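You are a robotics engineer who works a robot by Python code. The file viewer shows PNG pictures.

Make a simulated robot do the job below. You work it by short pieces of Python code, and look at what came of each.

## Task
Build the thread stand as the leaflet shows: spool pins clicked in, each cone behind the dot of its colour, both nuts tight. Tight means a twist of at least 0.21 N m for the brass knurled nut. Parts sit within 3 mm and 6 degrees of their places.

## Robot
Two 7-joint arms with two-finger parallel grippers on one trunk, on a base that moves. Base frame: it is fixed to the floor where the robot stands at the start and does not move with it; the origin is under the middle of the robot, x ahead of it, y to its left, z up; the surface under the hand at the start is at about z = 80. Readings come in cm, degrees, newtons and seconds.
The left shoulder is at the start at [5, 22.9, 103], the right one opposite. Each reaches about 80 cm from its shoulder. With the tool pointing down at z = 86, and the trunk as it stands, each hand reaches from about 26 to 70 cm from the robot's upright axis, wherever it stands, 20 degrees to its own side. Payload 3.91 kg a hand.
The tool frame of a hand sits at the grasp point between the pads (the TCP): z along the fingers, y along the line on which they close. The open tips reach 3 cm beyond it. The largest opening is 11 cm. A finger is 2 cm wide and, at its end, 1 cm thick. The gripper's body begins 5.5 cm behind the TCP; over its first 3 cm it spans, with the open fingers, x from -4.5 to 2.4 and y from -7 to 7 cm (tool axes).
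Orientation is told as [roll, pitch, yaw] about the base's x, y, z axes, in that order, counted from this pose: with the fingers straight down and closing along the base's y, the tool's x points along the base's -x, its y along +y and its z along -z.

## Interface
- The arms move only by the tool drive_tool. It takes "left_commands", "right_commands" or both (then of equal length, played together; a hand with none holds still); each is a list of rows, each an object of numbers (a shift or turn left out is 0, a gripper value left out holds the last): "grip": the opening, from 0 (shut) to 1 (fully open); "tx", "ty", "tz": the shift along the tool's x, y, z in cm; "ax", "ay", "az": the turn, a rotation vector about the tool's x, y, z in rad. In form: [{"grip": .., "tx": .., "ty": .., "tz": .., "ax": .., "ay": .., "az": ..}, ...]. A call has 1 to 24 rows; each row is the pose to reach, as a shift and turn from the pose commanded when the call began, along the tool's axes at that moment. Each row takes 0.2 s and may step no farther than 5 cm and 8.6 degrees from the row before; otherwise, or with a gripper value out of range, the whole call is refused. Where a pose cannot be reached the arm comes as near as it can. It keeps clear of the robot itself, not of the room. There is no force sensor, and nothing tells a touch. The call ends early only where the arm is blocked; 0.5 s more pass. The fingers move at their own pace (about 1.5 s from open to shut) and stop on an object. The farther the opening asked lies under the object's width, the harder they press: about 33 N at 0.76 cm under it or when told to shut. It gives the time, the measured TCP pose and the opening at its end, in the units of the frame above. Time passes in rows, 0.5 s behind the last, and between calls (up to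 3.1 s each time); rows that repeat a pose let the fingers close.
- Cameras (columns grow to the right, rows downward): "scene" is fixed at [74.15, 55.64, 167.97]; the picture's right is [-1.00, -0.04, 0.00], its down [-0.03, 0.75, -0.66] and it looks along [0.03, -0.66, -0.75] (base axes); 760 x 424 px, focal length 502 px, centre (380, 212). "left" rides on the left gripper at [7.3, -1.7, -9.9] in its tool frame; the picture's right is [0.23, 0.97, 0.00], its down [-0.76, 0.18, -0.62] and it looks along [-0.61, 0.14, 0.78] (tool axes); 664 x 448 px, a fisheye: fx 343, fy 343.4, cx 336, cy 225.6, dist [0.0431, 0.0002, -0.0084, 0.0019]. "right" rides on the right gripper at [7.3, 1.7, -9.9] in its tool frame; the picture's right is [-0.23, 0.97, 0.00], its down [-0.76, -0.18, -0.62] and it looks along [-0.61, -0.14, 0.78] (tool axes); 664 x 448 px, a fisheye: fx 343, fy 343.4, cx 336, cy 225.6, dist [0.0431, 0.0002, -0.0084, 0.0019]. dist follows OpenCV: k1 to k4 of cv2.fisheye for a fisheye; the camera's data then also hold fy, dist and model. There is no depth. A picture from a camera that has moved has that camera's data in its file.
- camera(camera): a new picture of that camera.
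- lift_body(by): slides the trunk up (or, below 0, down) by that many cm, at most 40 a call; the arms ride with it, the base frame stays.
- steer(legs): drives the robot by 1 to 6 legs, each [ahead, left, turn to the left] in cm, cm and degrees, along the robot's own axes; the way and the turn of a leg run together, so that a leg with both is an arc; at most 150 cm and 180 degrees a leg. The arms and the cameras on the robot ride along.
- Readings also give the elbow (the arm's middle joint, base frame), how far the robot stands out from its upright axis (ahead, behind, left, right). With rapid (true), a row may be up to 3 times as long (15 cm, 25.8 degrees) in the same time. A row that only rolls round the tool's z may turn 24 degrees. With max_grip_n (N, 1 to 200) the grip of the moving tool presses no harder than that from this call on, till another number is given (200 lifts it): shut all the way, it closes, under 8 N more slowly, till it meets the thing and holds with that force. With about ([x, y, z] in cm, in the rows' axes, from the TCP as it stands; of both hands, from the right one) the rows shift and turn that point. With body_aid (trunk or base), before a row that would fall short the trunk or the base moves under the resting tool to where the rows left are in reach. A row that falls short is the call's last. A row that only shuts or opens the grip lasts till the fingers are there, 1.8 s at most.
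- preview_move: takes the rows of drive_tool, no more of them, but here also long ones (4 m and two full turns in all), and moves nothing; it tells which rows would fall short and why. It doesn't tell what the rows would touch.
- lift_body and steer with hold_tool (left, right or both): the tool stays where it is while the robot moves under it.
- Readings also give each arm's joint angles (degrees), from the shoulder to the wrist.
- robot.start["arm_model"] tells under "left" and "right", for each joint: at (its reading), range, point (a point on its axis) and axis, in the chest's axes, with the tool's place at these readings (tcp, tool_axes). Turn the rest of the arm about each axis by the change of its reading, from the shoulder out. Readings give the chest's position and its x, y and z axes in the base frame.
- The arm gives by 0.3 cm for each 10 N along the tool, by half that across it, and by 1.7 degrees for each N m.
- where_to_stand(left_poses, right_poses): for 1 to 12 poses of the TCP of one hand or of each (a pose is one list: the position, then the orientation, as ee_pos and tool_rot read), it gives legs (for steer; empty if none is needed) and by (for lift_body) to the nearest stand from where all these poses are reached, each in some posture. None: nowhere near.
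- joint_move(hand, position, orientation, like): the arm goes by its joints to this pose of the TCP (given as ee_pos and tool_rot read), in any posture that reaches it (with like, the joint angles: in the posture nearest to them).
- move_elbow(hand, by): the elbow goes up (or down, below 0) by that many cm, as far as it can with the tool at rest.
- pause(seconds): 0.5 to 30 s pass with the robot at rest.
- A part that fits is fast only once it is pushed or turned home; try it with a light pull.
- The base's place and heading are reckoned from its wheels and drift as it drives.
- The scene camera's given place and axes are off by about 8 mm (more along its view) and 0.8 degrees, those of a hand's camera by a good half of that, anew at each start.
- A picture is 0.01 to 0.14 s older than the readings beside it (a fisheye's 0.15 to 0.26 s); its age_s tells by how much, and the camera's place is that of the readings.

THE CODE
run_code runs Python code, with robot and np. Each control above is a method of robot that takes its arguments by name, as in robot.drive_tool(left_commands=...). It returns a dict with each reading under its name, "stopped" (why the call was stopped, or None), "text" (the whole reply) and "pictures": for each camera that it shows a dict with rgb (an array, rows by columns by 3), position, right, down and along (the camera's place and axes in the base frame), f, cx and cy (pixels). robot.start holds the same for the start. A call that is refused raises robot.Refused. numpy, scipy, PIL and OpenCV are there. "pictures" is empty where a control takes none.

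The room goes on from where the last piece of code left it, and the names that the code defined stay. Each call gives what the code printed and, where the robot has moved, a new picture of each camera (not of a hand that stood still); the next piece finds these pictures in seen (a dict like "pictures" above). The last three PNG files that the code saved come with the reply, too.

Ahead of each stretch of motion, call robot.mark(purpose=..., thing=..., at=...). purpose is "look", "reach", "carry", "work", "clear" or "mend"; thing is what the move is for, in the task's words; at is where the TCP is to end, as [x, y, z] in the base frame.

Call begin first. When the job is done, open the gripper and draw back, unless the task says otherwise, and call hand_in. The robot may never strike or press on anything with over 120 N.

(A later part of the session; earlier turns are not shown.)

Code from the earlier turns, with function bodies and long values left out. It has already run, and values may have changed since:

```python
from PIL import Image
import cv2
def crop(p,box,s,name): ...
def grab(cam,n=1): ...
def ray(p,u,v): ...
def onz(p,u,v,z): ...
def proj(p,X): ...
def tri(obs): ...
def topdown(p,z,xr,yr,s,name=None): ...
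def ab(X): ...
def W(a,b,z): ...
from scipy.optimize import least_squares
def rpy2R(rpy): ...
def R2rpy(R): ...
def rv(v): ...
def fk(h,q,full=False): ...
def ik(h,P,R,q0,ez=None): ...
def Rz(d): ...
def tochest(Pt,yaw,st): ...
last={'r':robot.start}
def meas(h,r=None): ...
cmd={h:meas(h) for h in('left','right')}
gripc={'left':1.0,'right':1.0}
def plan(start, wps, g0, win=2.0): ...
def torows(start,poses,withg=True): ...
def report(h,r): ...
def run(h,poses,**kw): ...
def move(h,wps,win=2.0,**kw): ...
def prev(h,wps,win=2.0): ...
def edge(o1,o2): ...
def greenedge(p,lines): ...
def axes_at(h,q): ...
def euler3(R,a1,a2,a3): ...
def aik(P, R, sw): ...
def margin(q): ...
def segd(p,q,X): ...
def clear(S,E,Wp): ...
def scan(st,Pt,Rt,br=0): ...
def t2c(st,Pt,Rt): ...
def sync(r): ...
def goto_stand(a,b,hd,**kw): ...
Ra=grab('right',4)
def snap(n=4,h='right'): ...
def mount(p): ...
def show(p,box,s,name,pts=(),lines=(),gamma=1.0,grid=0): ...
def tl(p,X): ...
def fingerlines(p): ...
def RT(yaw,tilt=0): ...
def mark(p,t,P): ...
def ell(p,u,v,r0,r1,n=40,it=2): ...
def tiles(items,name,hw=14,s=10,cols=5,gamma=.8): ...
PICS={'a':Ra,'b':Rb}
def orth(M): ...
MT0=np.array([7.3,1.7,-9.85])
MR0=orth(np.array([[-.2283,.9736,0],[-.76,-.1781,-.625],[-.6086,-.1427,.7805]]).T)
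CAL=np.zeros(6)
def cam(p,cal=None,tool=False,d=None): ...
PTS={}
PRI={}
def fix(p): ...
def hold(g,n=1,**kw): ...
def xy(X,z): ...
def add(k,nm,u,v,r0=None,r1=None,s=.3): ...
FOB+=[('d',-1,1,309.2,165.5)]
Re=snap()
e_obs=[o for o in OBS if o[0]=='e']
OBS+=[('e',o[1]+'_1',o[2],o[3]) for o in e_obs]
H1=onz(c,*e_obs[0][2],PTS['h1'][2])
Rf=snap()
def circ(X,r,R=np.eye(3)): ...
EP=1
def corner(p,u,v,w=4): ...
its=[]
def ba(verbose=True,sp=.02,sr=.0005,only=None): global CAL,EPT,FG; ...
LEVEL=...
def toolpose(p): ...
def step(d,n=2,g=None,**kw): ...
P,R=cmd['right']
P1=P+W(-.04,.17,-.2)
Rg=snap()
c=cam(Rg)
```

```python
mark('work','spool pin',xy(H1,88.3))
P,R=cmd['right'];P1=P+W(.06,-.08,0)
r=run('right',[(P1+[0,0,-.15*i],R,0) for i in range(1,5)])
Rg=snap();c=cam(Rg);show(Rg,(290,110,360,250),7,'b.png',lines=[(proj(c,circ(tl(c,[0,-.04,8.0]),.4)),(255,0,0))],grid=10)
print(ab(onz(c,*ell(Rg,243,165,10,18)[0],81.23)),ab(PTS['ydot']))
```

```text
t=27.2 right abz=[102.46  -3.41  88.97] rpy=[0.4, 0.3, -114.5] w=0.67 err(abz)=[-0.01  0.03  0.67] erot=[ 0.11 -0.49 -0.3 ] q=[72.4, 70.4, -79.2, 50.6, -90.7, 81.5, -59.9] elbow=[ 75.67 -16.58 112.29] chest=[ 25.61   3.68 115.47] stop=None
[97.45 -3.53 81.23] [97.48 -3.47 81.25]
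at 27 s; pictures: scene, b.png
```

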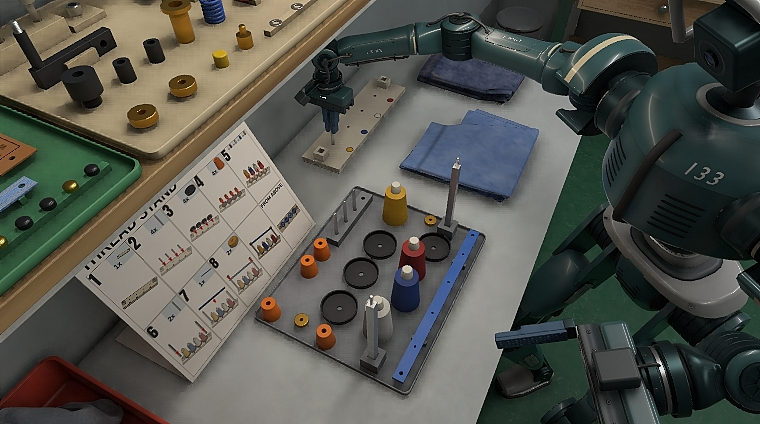

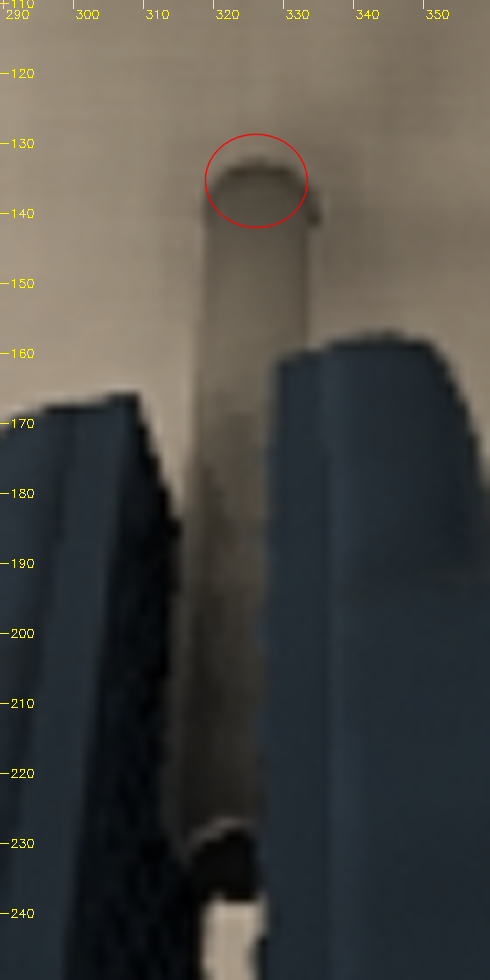

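```python
def pinview(name='b.png'):
    p=snap();c=cam(p);show(p,(290,110,360,250),7,name,lines=[(proj(c,circ(tl(c,[0,-.04,8.0]),.4)),(255,0,0))],grid=10);return p
r=step((0.03,0,-.6),4);Rg=pinview()
```

```text
t=28.2 right abz=[102.61  -3.31  88.59] rpy=[0.4, 0.3, -114.6] w=0.67 err(abz)=[0.11 0.13 0.89] erot=[ 0.11 -0.49 -0.4 ] q=[71.9, 70.2, -79.2, 50.1, -90.5, 80.9, -60.1] elbow=[ 75.8  -16.33 111.79] chest=[ 25.57   3.67 115.48] stop=None
at 28 s; pictures: scene, right, b.png
```

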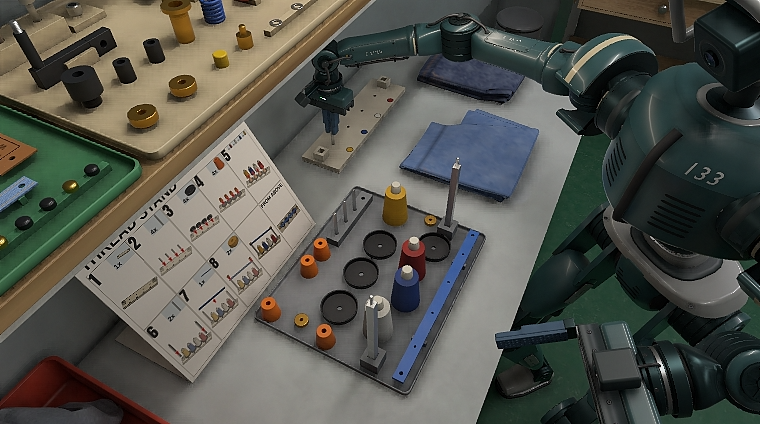

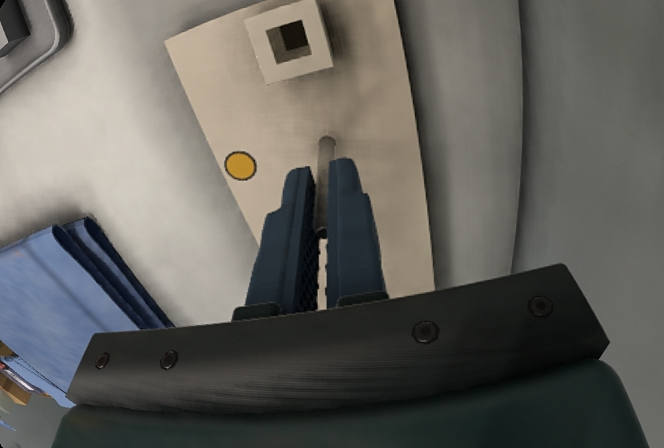

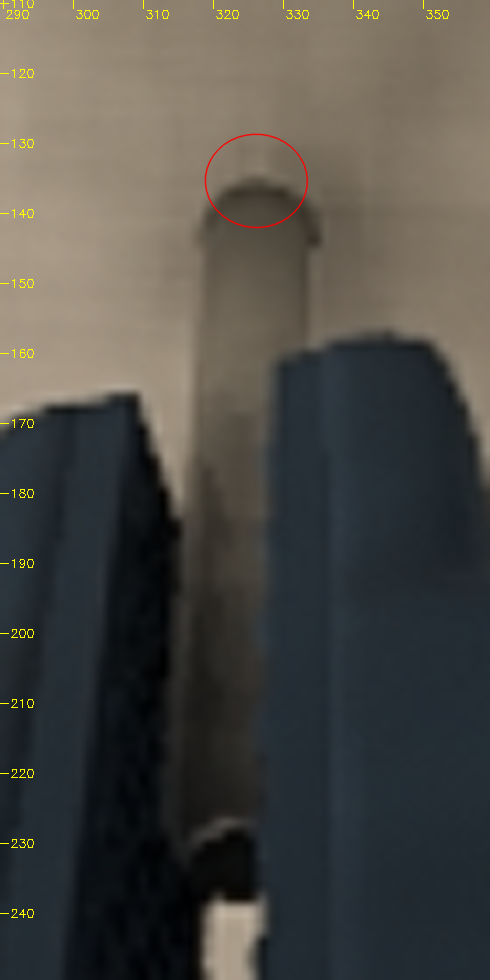

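```python
r=step((0,0,-.5),3);Rg=pinview();print(ab(toolpose(Rg)[0]))
```

```text
t=29.0 right abz=[102.6   -3.31  88.57] rpy=[0.7, 0.4, -114.6] w=0.68 err(abz)=[0.11 0.13 1.37] erot=[ 0.08 -0.8  -0.4 ] q=[71.7, 70.1, -79.1, 49.9, -90.5, 80.6, -60.2] elbow=[ 75.64 -16.46 111.92] chest=[ 25.26   3.75 115.5 ] stop=None
[102.6   -3.31  88.47]
at 29 s; pictures: scene, b.png
```

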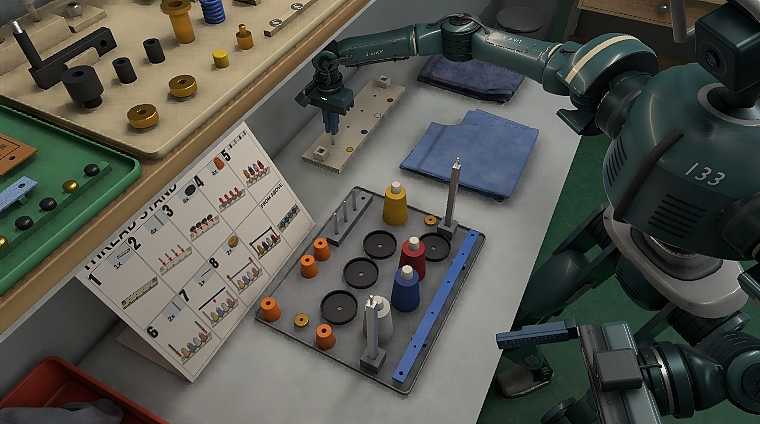

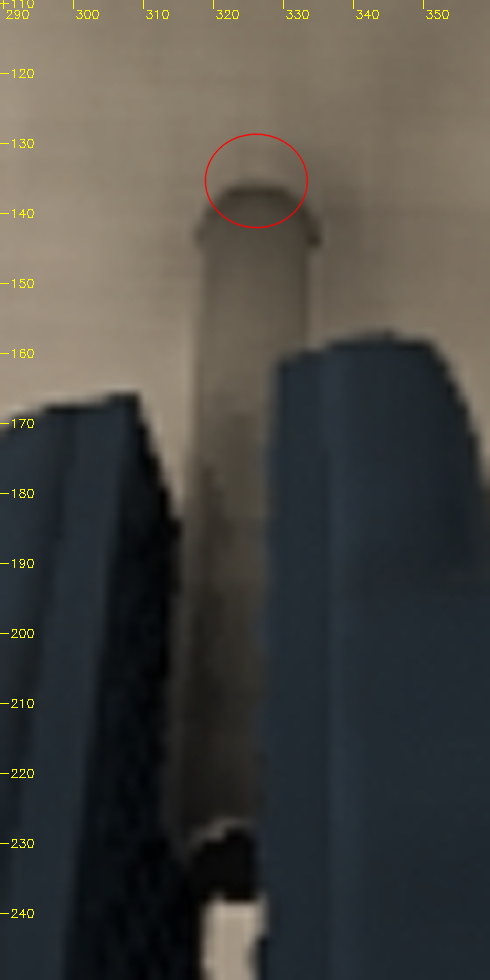

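```python
y0=ell(Rg,240,166,10,18)[0]
r=step((0.0,0.03,1.75),4);Rh=pinview();print(ab(toolpose(Rh)[0]),y0,ell(Rh,240,166,10,18)[0])
```

```text
t=30.1 right abz=[102.58  -3.3   88.65] rpy=[0.0, 0.2, -114.4] w=0.69 err(abz)=[ 0.08  0.11 -0.3 ] erot=[ 0.18 -0.08 -0.2 ] q=[72.1, 70.4, -79.0, 50.7, -90.7, 81.5, -59.9] elbow=[ 76.01 -16.48 112.38] chest=[ 25.73   3.66 115.52] stop=None
[102.57  -3.3   88.45] [239.9  165.63] [239.82 165.59]
at 30 s; pictures: scene, left, b.png
```

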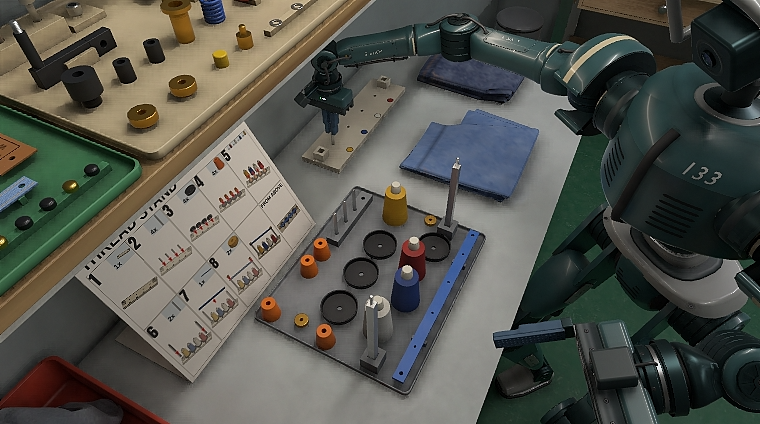

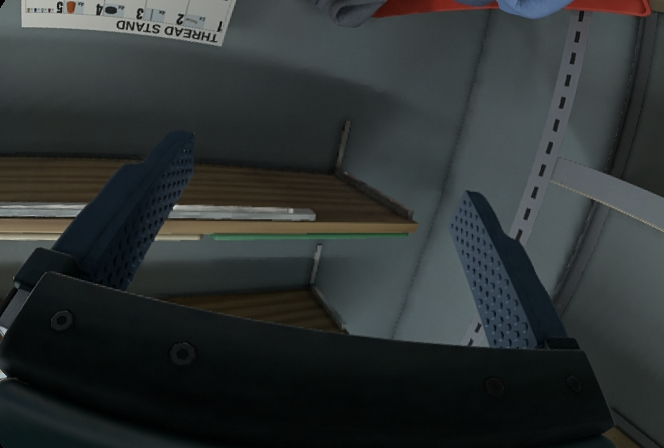

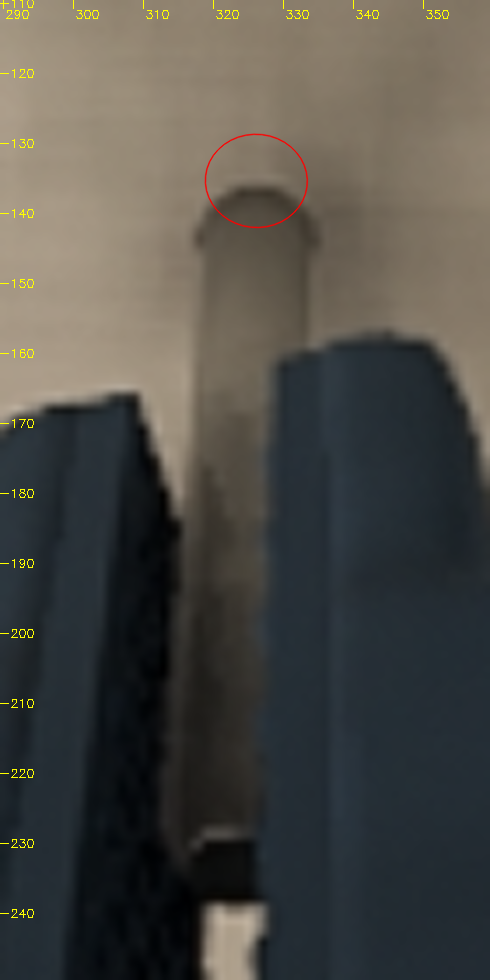

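```python
PIN={2:PTS['pin2'].copy()};PIN[3]=PIN[2]+W(.04,4,0);PIN[4]=PIN[2]+W(.08,8,0)
def release(g,dz=0,n=3,thing='spool pin',up=4.6):
    P,R=cmd['right'];mark('clear',thing,P+[0,0,up+dz])
    return [(P+[0,0,dz],R,g)]*n
def topin(i,dz):
    P,R=cmd['right'];rows=release(.2,dz);P=rows[-1][0]
    rows+=plan((P,R),[dict(P=P+[0,0,4],v=2)],.2,1.0)[:-1]
    run('right',rows) if False else None
    return rows
P,R=cmd['right'];run('right',release(.2,-.3))
mark('reach','spool pin',xy(PIN[2],88.5));P,R=cmd['right']
r=move('right',[dict(P=xy(P,94),v=2.2),dict(P=xy(PIN[2],94),R=RT(-90)),dict(P=xy(PIN[2],88.5),v=1.6)],win=1.6)
Ri=snap();c=cam(Ri);print(ab(c['P']),c['R'].T@(PIN[2]-c['P']))
def pinlines(c,X): return [proj(c,circ(X,.24)),proj(c,circ(xy(X,82.2),.5))]
show(Ri,(0,0,664,448),2,'a.png',grid=50)
show(Ri,(290,120,360,260),7,'b.png',lines=pinlines(c,PIN[2])+[(proj(c,tl(c,[[0,0,t] for t in np.linspace(0,7,8)])),(255,0,0))],gamma=.7,grid=10)
```

```text
t=30.8 right abz=[102.54  -3.36  88.67] rpy=[0.0, 0.2, -114.4] w=2.17 err(abz)=[0.04 0.04 0.02] erot=[ 0.18 -0.08 -0.2 ] q=[72.0, 70.4, -79.0, 50.5, -90.7, 81.6, -60.2] elbow=[ 76.01 -16.47 111.82] chest=[ 25.53   3.66 115.5 ] stop=None
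t=33.9 right abz=[85.88 15.02 88.37] rpy=[0.0, 0.2, -114.4] w=2.17 err(abz)=[ 0.13  0.09 -0.13] erot=[ 0.18 -0.08 -0.2 ] q=[72.7, 64.4, -81.1, 89.9, -97.4, 83.1, -14.3] elbow=[ 76.82 -13.43 111.17] chest=[ 25.55   3.69 115.36] stop=None
[85.88 15.01 88.31] [-0.07 -0.14 -0.42]
at 34 s; pictures: scene, right, a.png, b.png
```

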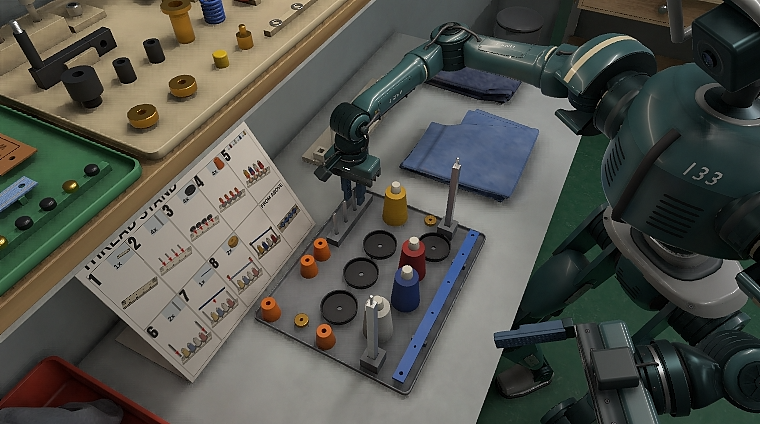

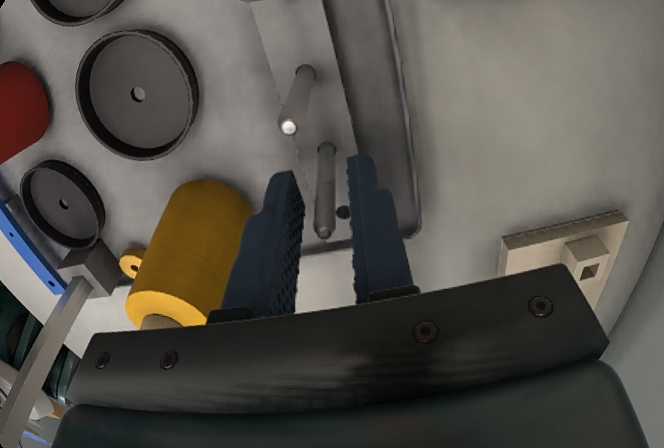

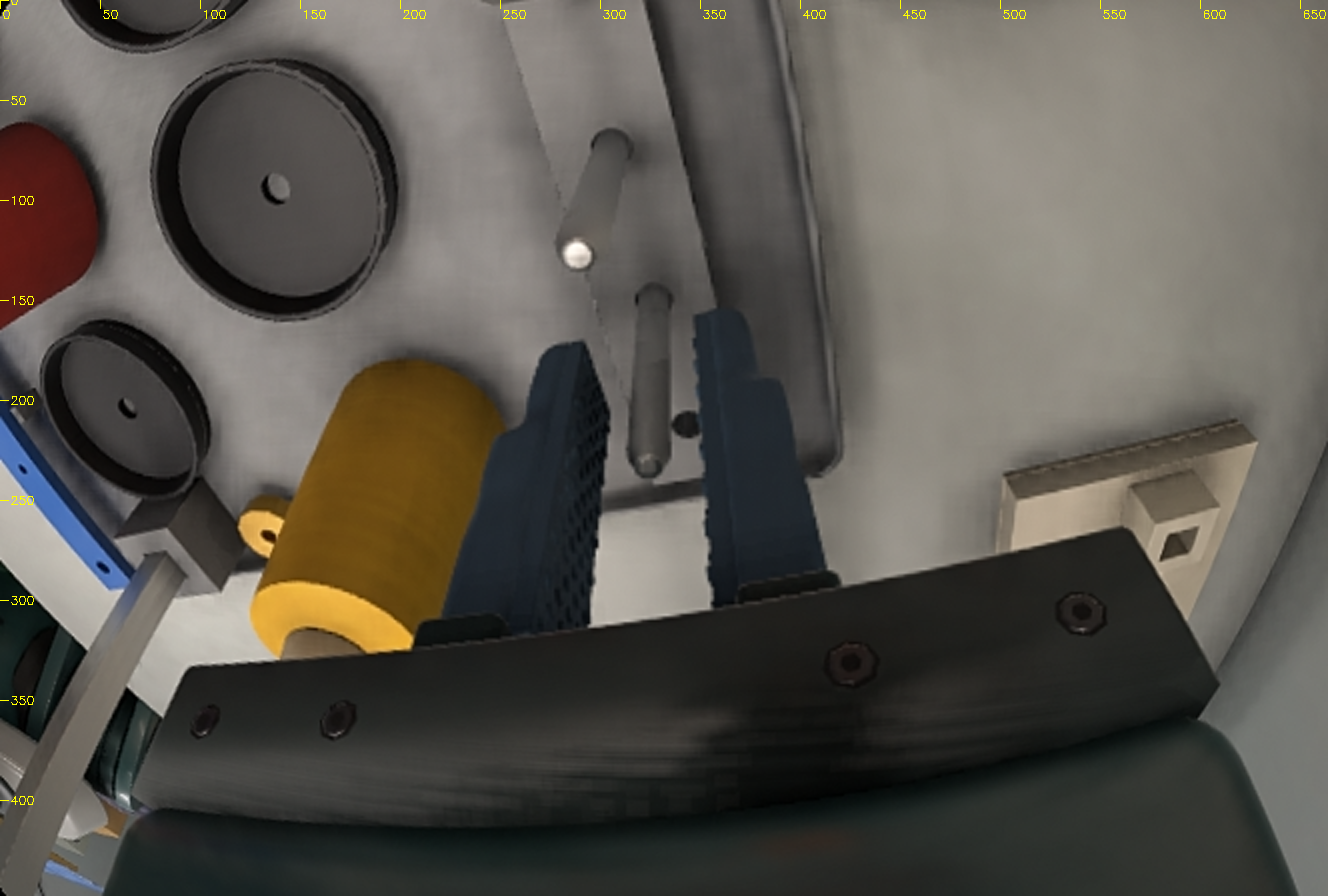

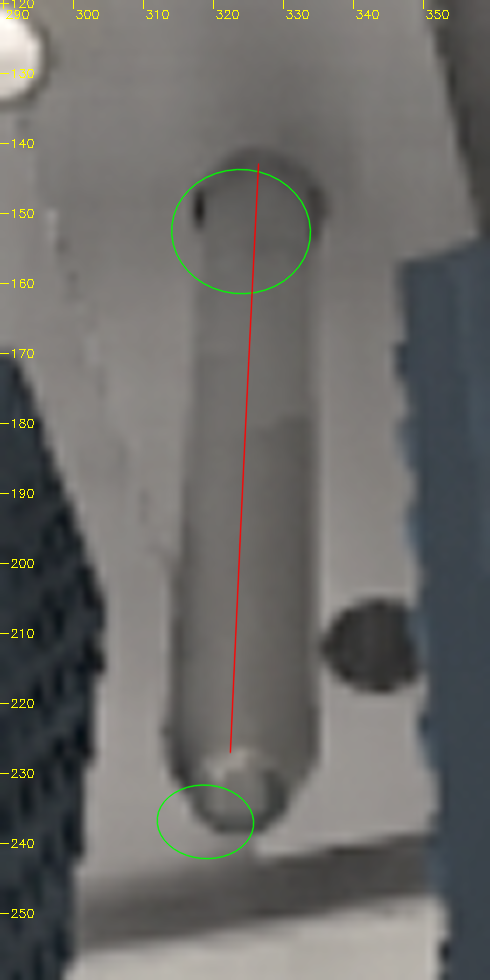

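```python
PICS['i']=Ri;Ri['ep']=1
def grabpin(d):
    P,R=cmd['right'];P1=P+W(*d);run('right',[(P1,R,0.1)]+[(P1,R,0.0)]*3);return P1
def carrypin(P1,H,off=(-.08,-.03)):
    mark('carry','spool pin',xy(H,88.4));H=H+W(*off,0)
    move('right',[dict(P=P1+[0,0,2.6],v=1.1),dict(P=xy(P1,94.3),v=2),dict(P=xy(H,94.3)),dict(P=xy(H,89.9),v=1.5)],win=1.6)
    p=snap();c=cam(p);print(ab(c['P']))
    show(p,(0,0,664,448),2,'a.png',grid=50)
    show(p,(295,100,365,170),12,'b.png',lines=[proj(c,circ(H-W(*off,0),.42)),(proj(c,circ(tl(c,[0,-.04,8.0]),.4)),(255,0,0))],grid=10);return p
P1=grabpin((.03,.12,.1));Rj=carrypin(P1,PTS['h2'])
```

```text
t=35.0 right abz=[85.96 15.06 88.46] rpy=[0.0, 0.2, -114.4] w=0.69 err(abz)=[ 0.19  0.   -0.14] erot=[ 0.18 -0.08 -0.2 ] q=[72.8, 64.3, -81.0, 89.7, -97.4, 83.2, -14.5] elbow=[ 76.62 -13.3  111.18] chest=[ 25.55   3.69 115.36] stop=None
t=38.7 right abz=[102.48 -11.49  89.77] rpy=[0.2, -0.2, -114.3] w=0.69 err(abz)=[ 0.04  0.04 -0.13] erot=[-0.26 -0.1  -0.1 ] q=[69.8, 79.0, -78.5, 51.6, -88.0, 81.1, -67.7] elbow=[ 74.18 -20.9  113.1 ] chest=[ 25.59   3.58 115.7 ] stop=None
[102.45 -11.54  89.73]
at 39 s; pictures: scene, right, a.png, b.png
```

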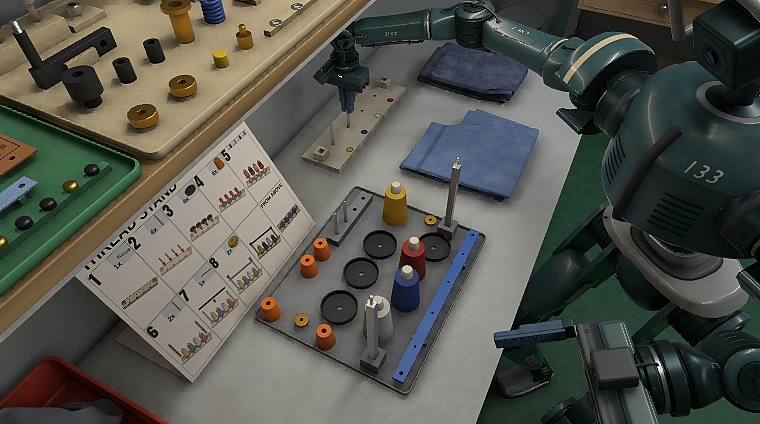

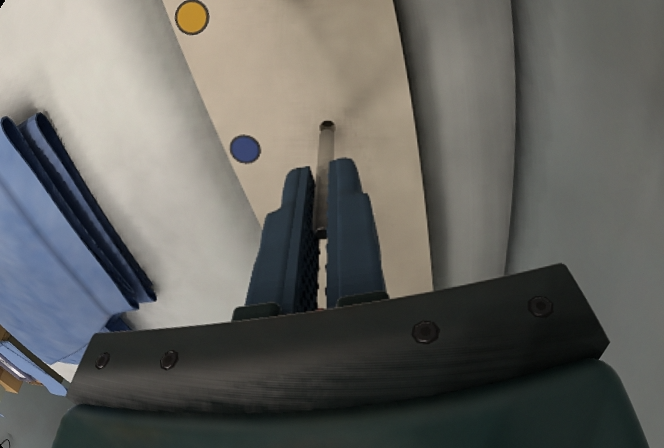

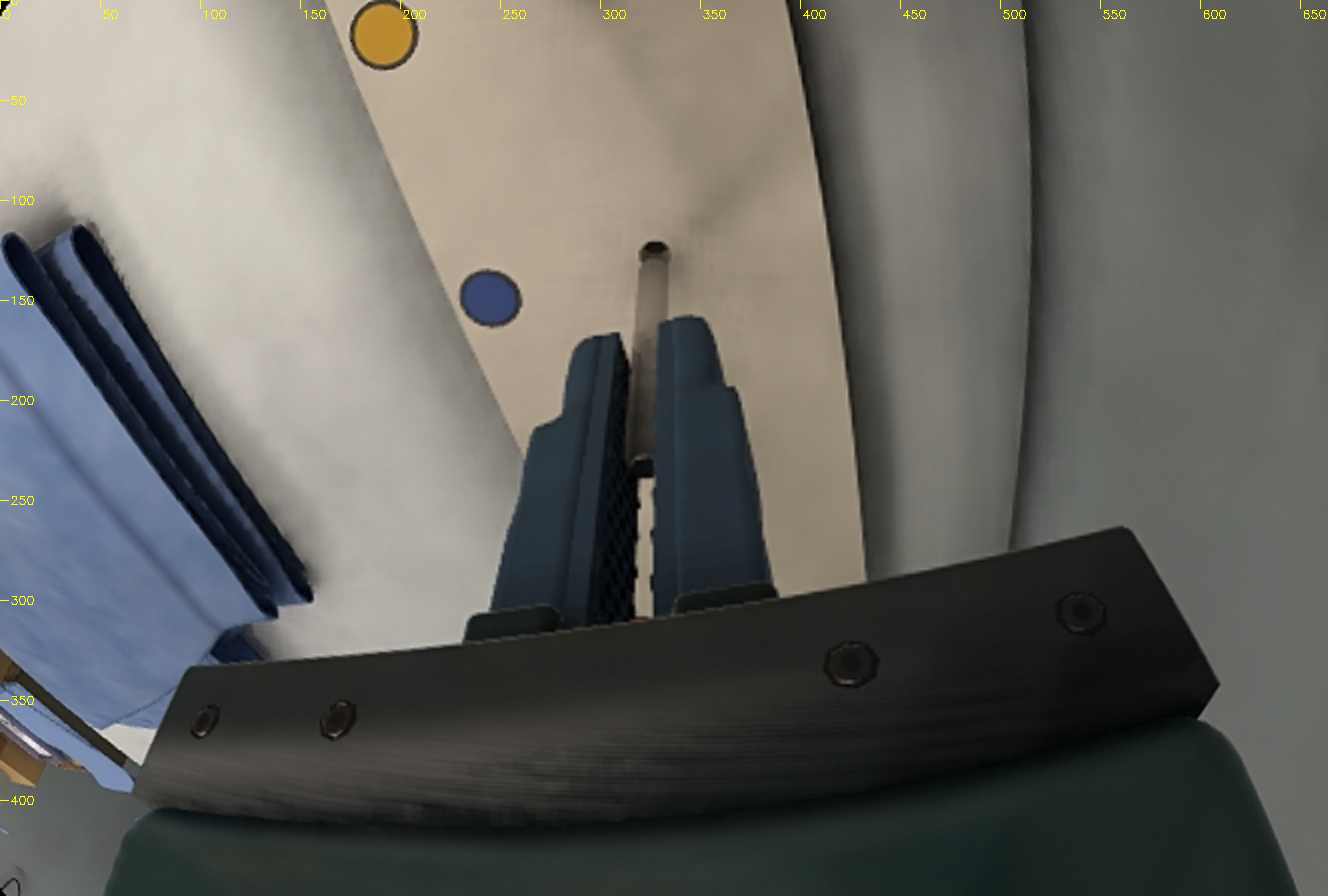

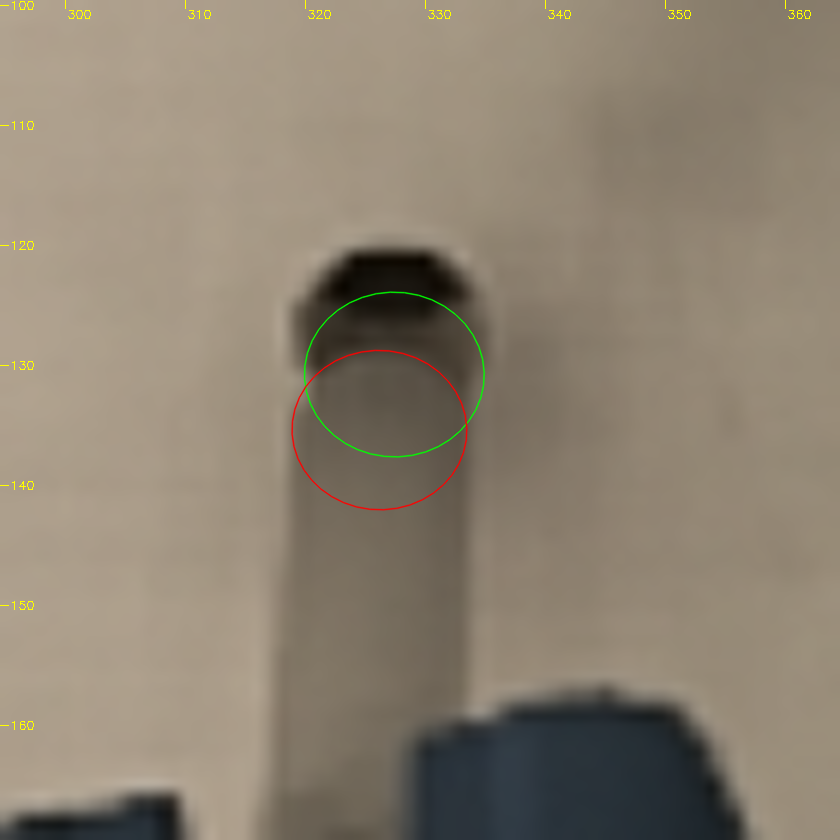

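```python
def zr(): return last['r']['right_ee_pos'][2]
def presspin(da,db,zseat=88.55):
    P,R=cmd['right'];e=zr()-P[2];P1=P+W(da,db,-.15);mark('work','spool pin',xy(P1,zseat))
    z1=zseat-.15;run('right',[(P1,R,0)]+[(xy(P1,z),R,0) for z in np.linspace(P1[2],z1,6)[1:]])
    if zr()>zseat+.72: print('not in');pinview();return False
    run('right',[(xy(P1,z),R,0) for z in np.linspace(z1,zseat-1.3,6)[1:]]);z2=zr();p1=snap(2)
    run('right',[(xy(P1,z),R,0) for z in np.linspace(zseat-1.3,z2+.4,5)[1:]]);p2=snap(2)
    print('pressed',z2,'pulled',zr(),'picture change',np.abs(p1['rgb'][:160,150:420].astype(float)-p2['rgb'][:160,150:420]).mean())
    ims=[show(p,(290,110,360,250),6,None,grid=10) for p in(p1,p2)];Image.fromarray(np.hstack(ims)).save('b.png');return True
presspin(.03,.22)
```

```text
t=40.2 right abz=[102.48 -11.3   88.85] rpy=[0.8, -0.2, -114.5] w=0.69 err(abz)=[0.01 0.01 0.45] erot=[-0.51 -0.65 -0.3 ] q=[68.4, 78.3, -78.7, 50.8, -87.4, 79.1, -67.8] elbow=[ 74.49 -20.53 113.05] chest=[ 25.37   3.79 115.62] stop=None
t=41.3 right abz=[102.54 -11.36  88.5 ] rpy=[0.8, 0.0, -114.6] w=0.69 err(abz)=[ 0.07 -0.05  1.25] erot=[-0.33 -0.73 -0.4 ] q=[67.6, 77.8, -78.7, 49.9, -86.9, 78.4, -68.2] elbow=[ 74.3  -19.97 113.21] chest=[ 25.23   3.75 115.67] stop=None
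t=42.4 right abz=[102.62 -11.28  88.42] rpy=[0.3, -0.2, -114.3] w=0.69 err(abz)=[ 0.16  0.02 -0.48] erot=[-0.31 -0.19 -0.1 ] q=[68.0, 78.3, -78.5, 50.9, -87.3, 79.2, -67.9] elbow=[ 74.37 -20.5  113.  ] chest=[ 25.69   3.7  115.57] stop=None
pressed 88.5 pulled 88.42 picture change 1.931820987654321
at 42 s; pictures: scene, right, b.png
```

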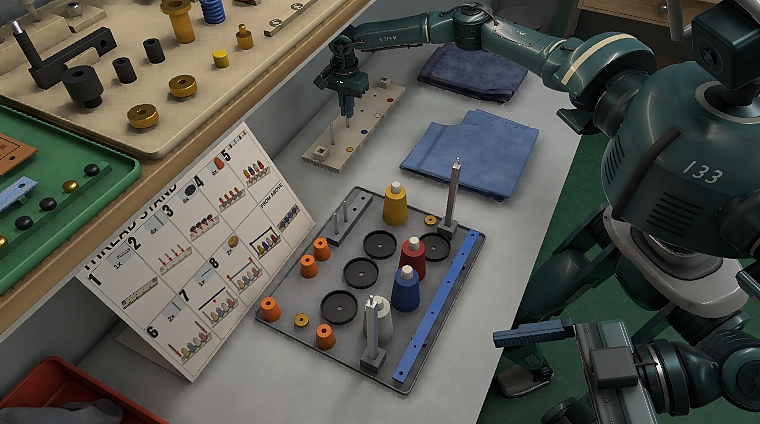

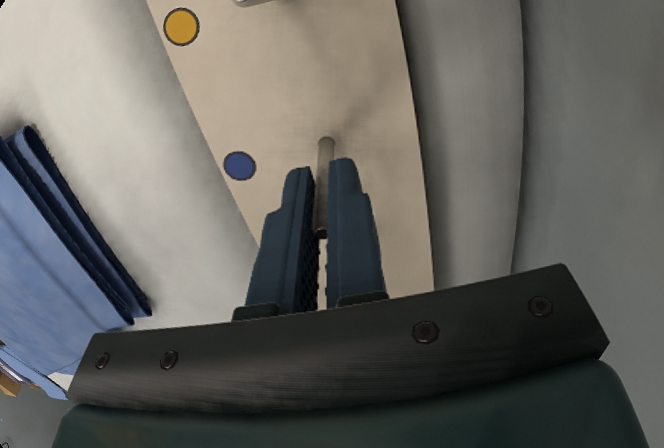

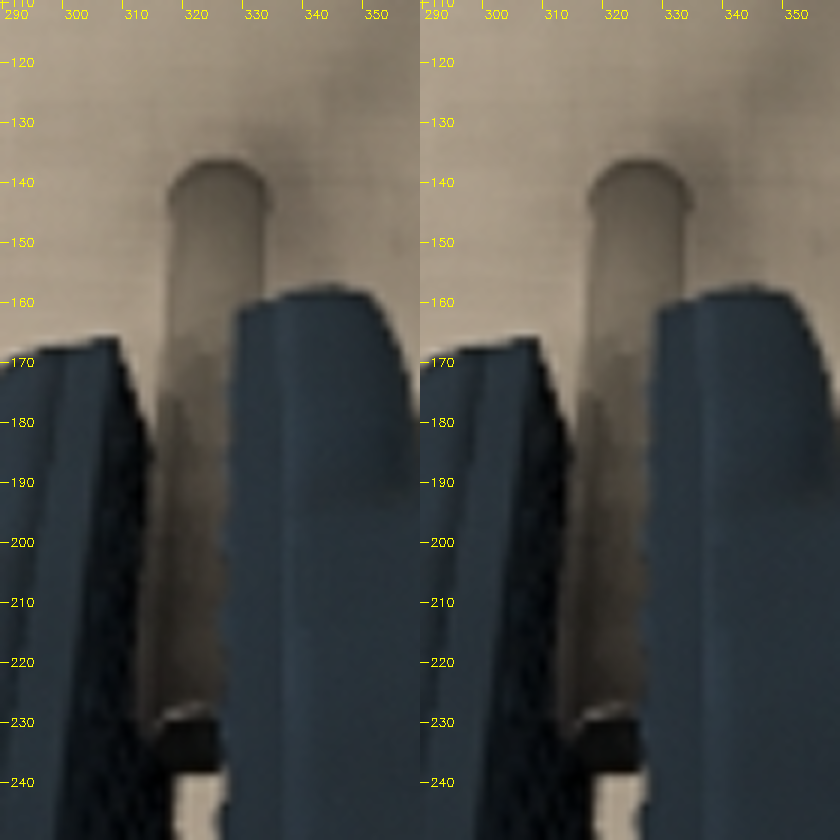

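```python
def nextpin(i):
    run('right',release(.2,-.35))
    X=PIN[i]+W(0,.15,0);mark('reach','spool pin',xy(X,88.6));P,R=cmd['right']
    move('right',[dict(P=xy(P,94),v=2.2),dict(P=xy(X,94),R=RT(-90)),dict(P=xy(X,88.6),v=1.6)],win=1.6)
    p=snap();c=cam(p);print(ab(c['P']),c['R'].T@(PIN[i]-c['P']))
    show(p,(0,0,664,448),2,'a.png',grid=50)
    show(p,(290,120,360,260),7,'b.png',pts=[(323.3,232.6),(326.6,149.5)],lines=[(proj(c,tl(c,[[0,0,t] for t in np.linspace(0,7,8)])),(255,0,0))],gamma=.7,grid=10);return p
Rk=nextpin(3);PICS['k']=Rk;Rk['ep']=1;PICS['j']=Rj;Rj['ep']=1
```

```text
t=43.1 right abz=[102.48 -11.35  88.54] rpy=[0.3, -0.1, -114.3] w=2.19 err(abz)=[ 0.01 -0.04 -0.01] erot=[-0.21 -0.23 -0.1 ] q=[67.8, 78.3, -78.4, 51.0, -87.2, 79.0, -67.9] elbow=[ 73.94 -20.28 113.11] chest=[ 25.57   3.67 115.65] stop=None
t=46.8 right abz=[85.85 19.22 88.53] rpy=[0.3, -0.1, -114.3] w=2.19 err(abz)=[ 0.07  0.14 -0.07] erot=[-0.21 -0.23 -0.1 ] q=[74.0, 56.9, -80.8, 83.7, -98.5, 84.9, -13.3] elbow=[ 77.02  -9.6  110.64] chest=[ 25.65   3.59 115.34] stop=None
[85.83 19.2  88.43] [-0.26 -0.05 -0.31]
at 47 s; pictures: scene, right, a.png, b.png
```

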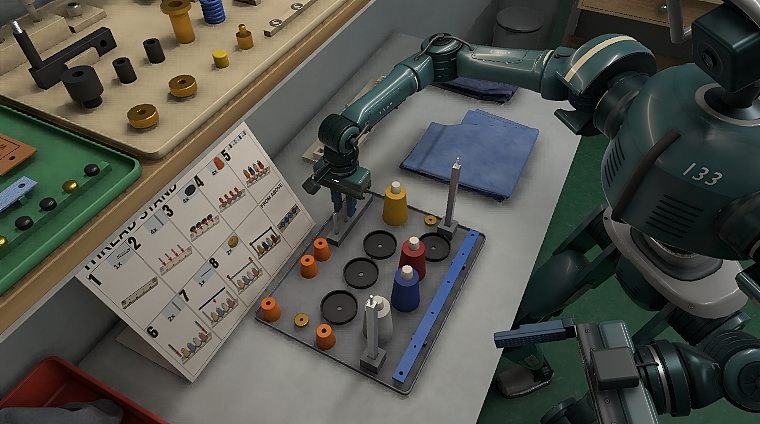

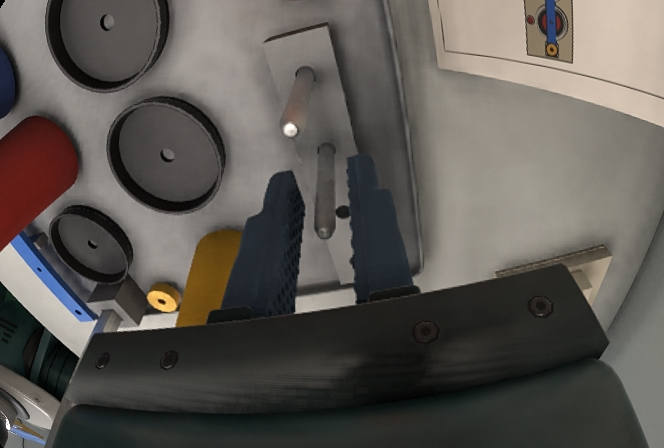

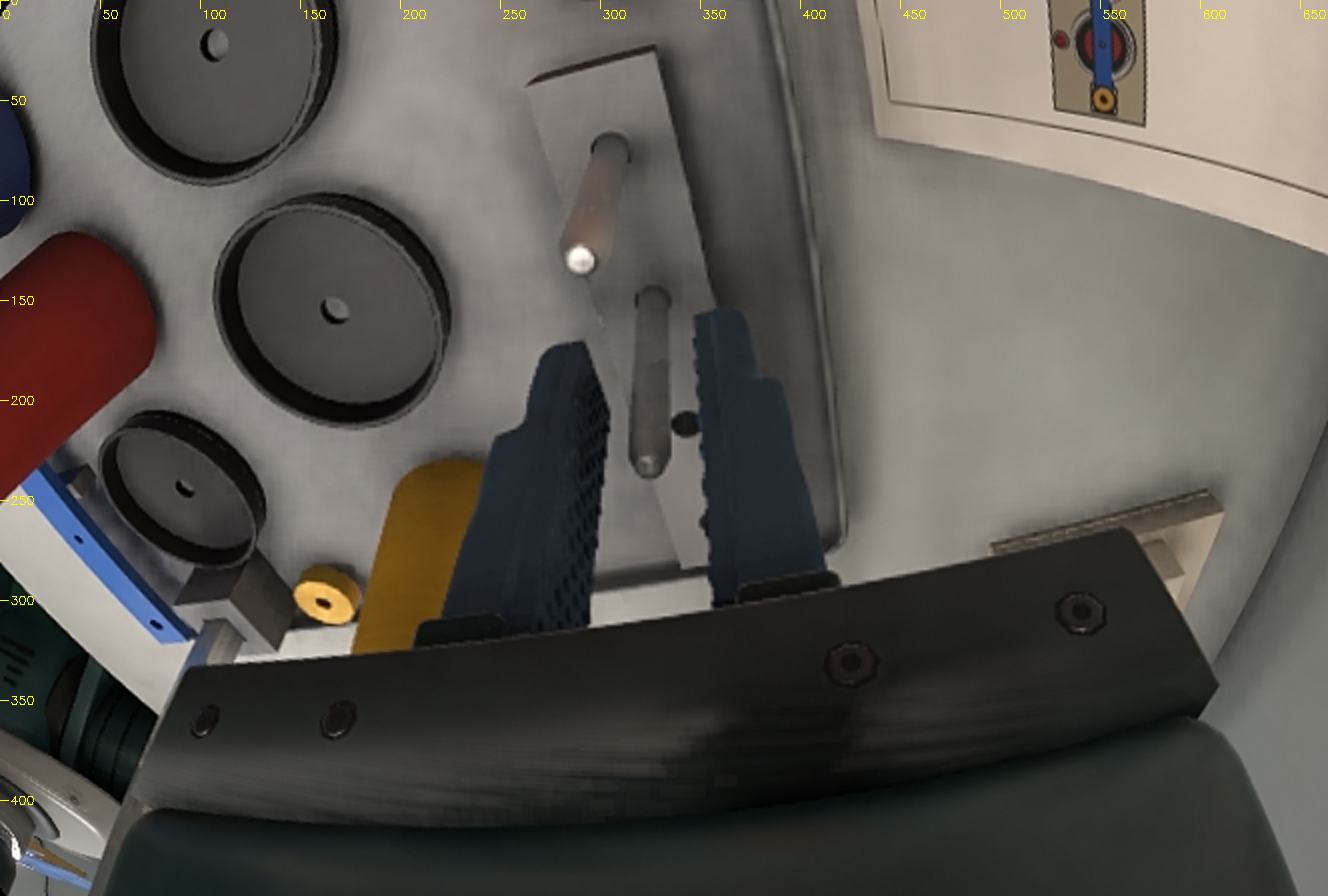

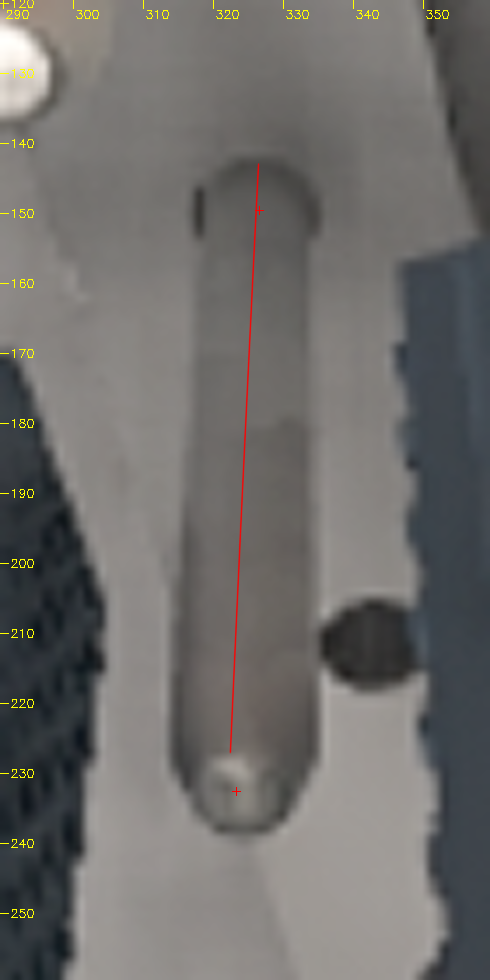

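```python
P1=grabpin((.03,0,0));Rl=carrypin(P1,W(102.6,-19.33,81.23),off=(-.04,0));PICS['l']=Rl;Rl['ep']=1
```

```text
t=48.1 right abz=[85.89 19.03 88.53] rpy=[0.3, -0.1, -114.3] w=0.66 err(abz)=[ 0.07 -0.06 -0.07] erot=[-0.21 -0.23 -0.1 ] q=[74.0, 57.0, -80.8, 83.7, -98.5, 84.9, -13.4] elbow=[ 77.02  -9.6  110.64] chest=[ 25.65   3.59 115.34] stop=None
t=52.2 right abz=[102.53 -19.47  89.8 ] rpy=[-0.1, -0.3, -114.3] w=0.66 err(abz)=[-0.03 -0.14 -0.1 ] erot=[-0.23  0.21 -0.1 ] q=[67.5, 83.4, -78.2, 44.7, -84.5, 80.9, -79.2] elbow=[ 72.86 -22.8  113.6 ] chest=[ 25.62   3.73 115.24] stop=None
[102.52 -19.37  89.75]
at 52 s; pictures: scene, right, a.png, b.png
```

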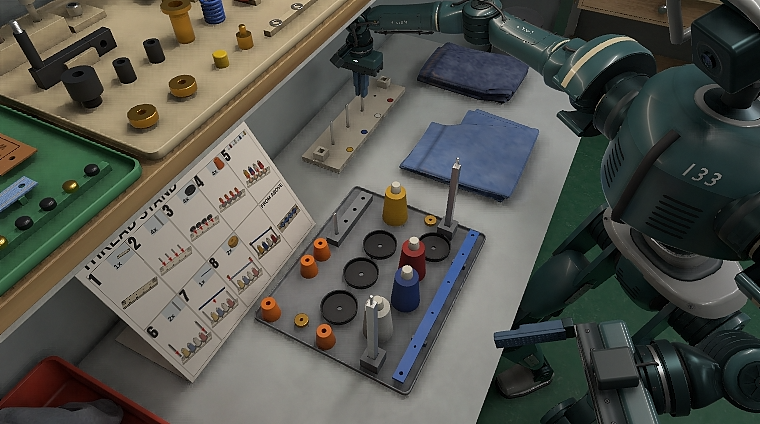

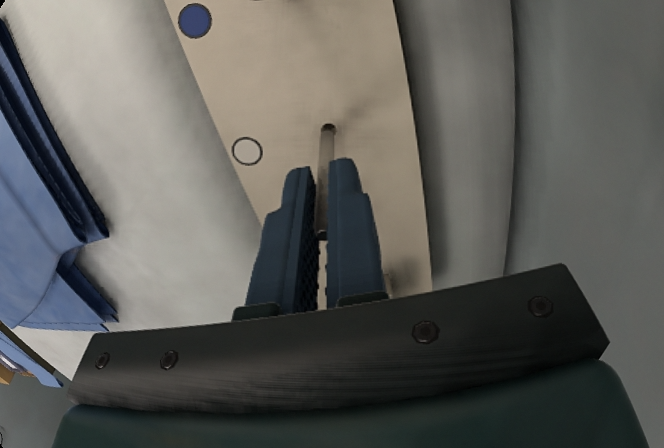

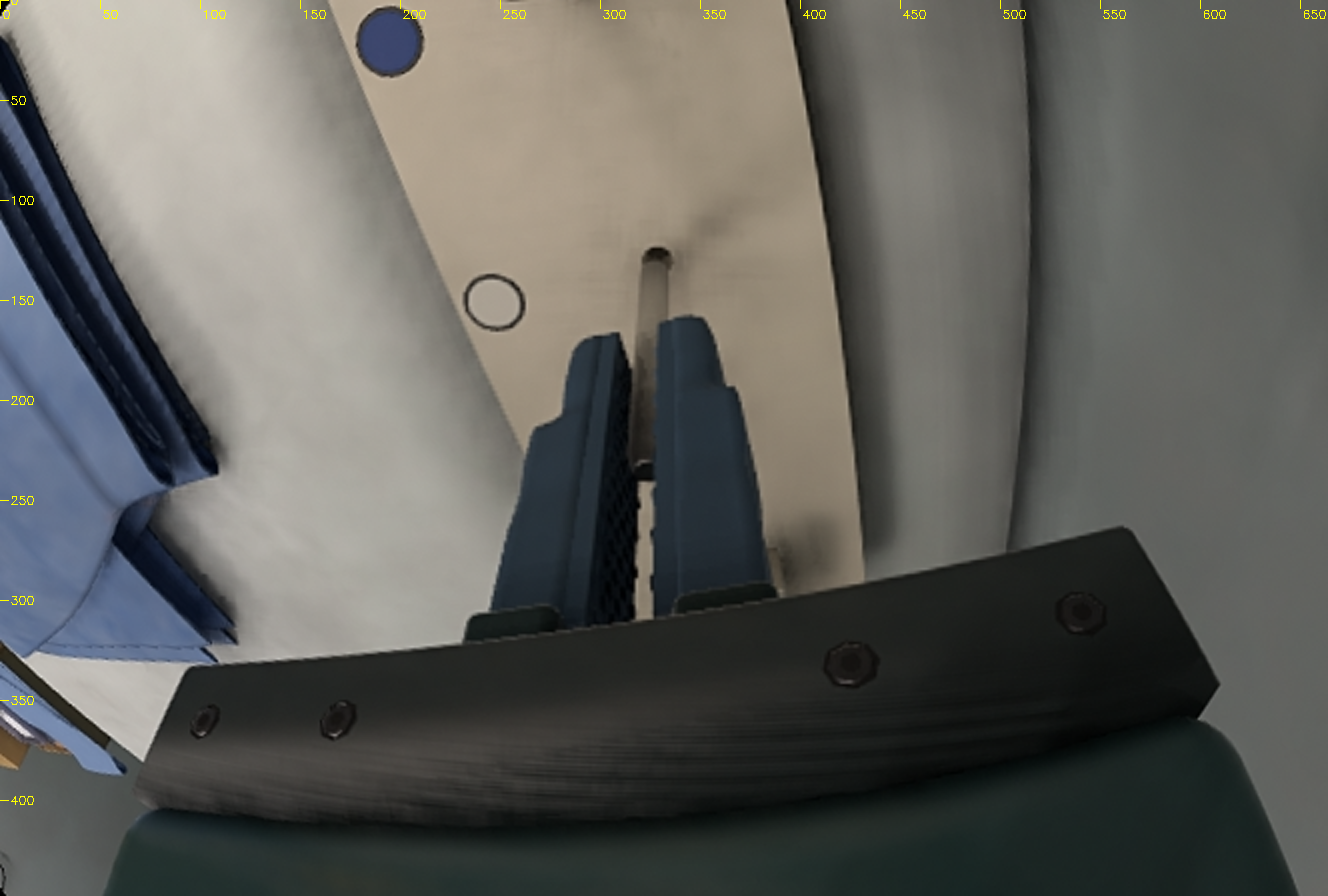

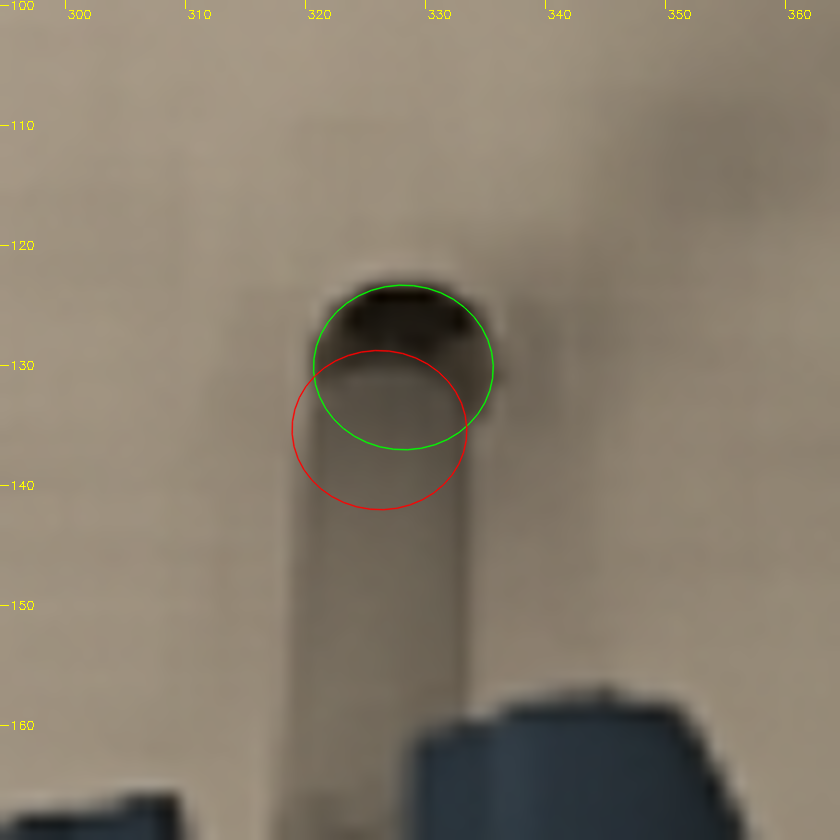

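```python
presspin(.08,.11,88.45)
```

```text
t=53.7 right abz=[102.64 -19.35  88.89] rpy=[0.3, 0.0, -114.5] w=0.66 err(abz)=[ 0.   -0.13  0.59] erot=[-0.12 -0.27 -0.3 ] q=[69.0, 82.5, -83.2, 43.3, -81.5, 78.2, -79.9] elbow=[ 73.22 -22.37 113.69] chest=[ 25.41   3.72 115.46] stop=None
t=54.9 right abz=[102.66 -19.19  88.31] rpy=[0.5, 0.3, -114.5] w=0.68 err(abz)=[0.02 0.03 1.16] erot=[ 0.07 -0.58 -0.3 ] q=[67.9, 82.0, -83.4, 42.4, -80.4, 77.1, -80.3] elbow=[ 73.48 -22.08 113.25] chest=[ 25.41   3.78 115.44] stop=None
t=56.0 right abz=[102.77 -19.22  88.42] rpy=[-0.2, 0.1, -114.2] w=0.68 err(abz)=[ 0.13 -0.   -0.29] erot=[0.17 0.14 0.  ] q=[68.4, 82.0, -83.0, 42.7, -81.2, 78.4, -80.3] elbow=[ 73.72 -21.91 113.5 ] chest=[ 25.68   3.7  115.47] stop=None
pressed 88.31 pulled 88.42 picture change 3.327229938271605
at 56 s; pictures: scene, right, b.png
```

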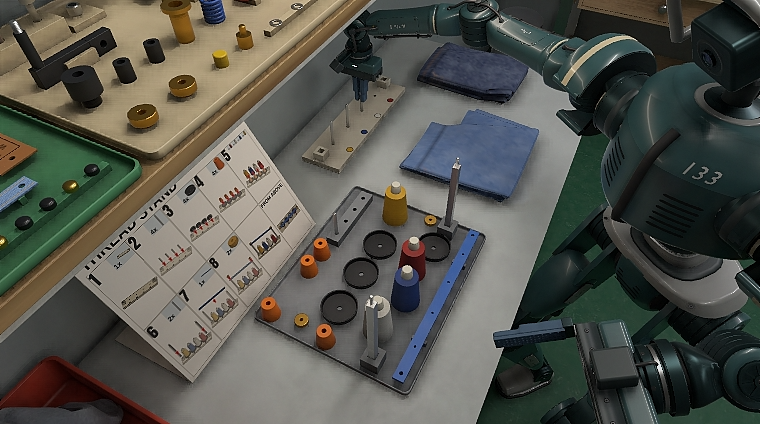

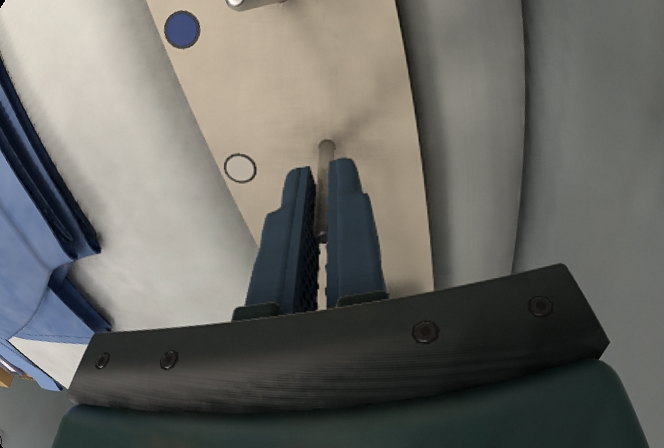

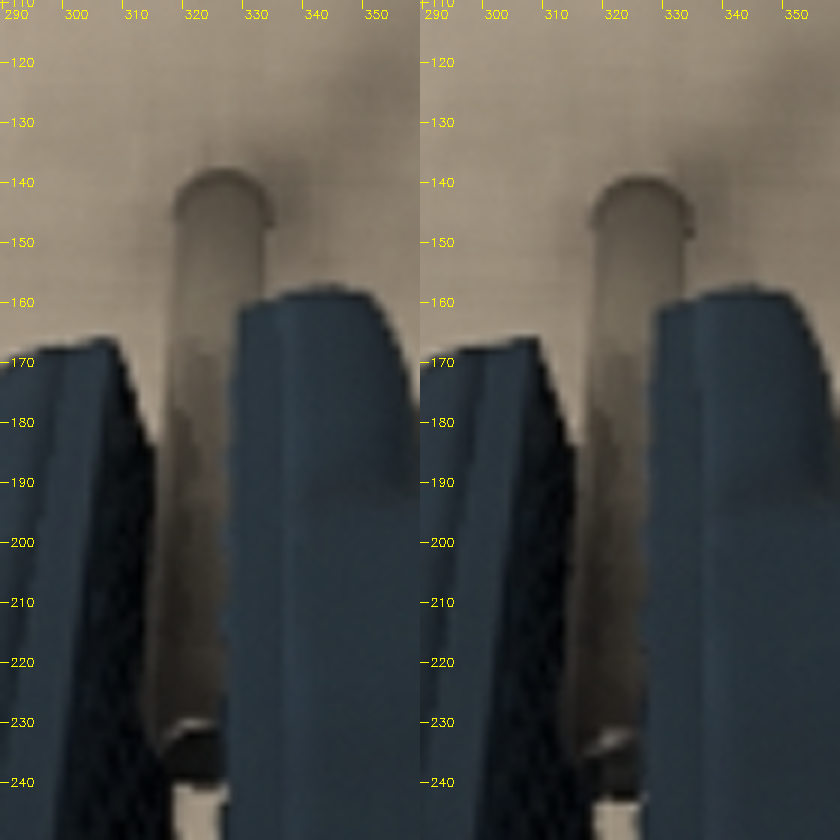

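```python
Rm=nextpin(4);PICS['m']=Rm;Rm['ep']=1
```

```text
t=56.7 right abz=[102.67 -19.32  88.53] rpy=[-0.1, -0.2, -114.5] w=2.17 err(abz)=[ 0.03 -0.1   0.17] erot=[-0.14  0.17 -0.3 ] q=[68.2, 82.1, -83.0, 42.8, -81.4, 78.0, -80.1] elbow=[ 73.56 -22.2  113.52] chest=[ 25.61   3.73 115.51] stop=None
t=60.9 right abz=[85.72 23.02 88.56] rpy=[-0.1, -0.3, -114.5] w=2.17 err(abz)=[-0.11 -0.07 -0.04] erot=[-0.23  0.21 -0.3 ] q=[75.8, 49.5, -82.1, 76.0, -98.3, 85.2, -13.5] elbow=[ 76.85  -5.16 110.45] chest=[ 25.5    3.57 115.35] stop=None
[85.84 23.07 88.41] [-0.13 -0.02 -0.32]
at 61 s; pictures: scene, right, a.png, b.png
```

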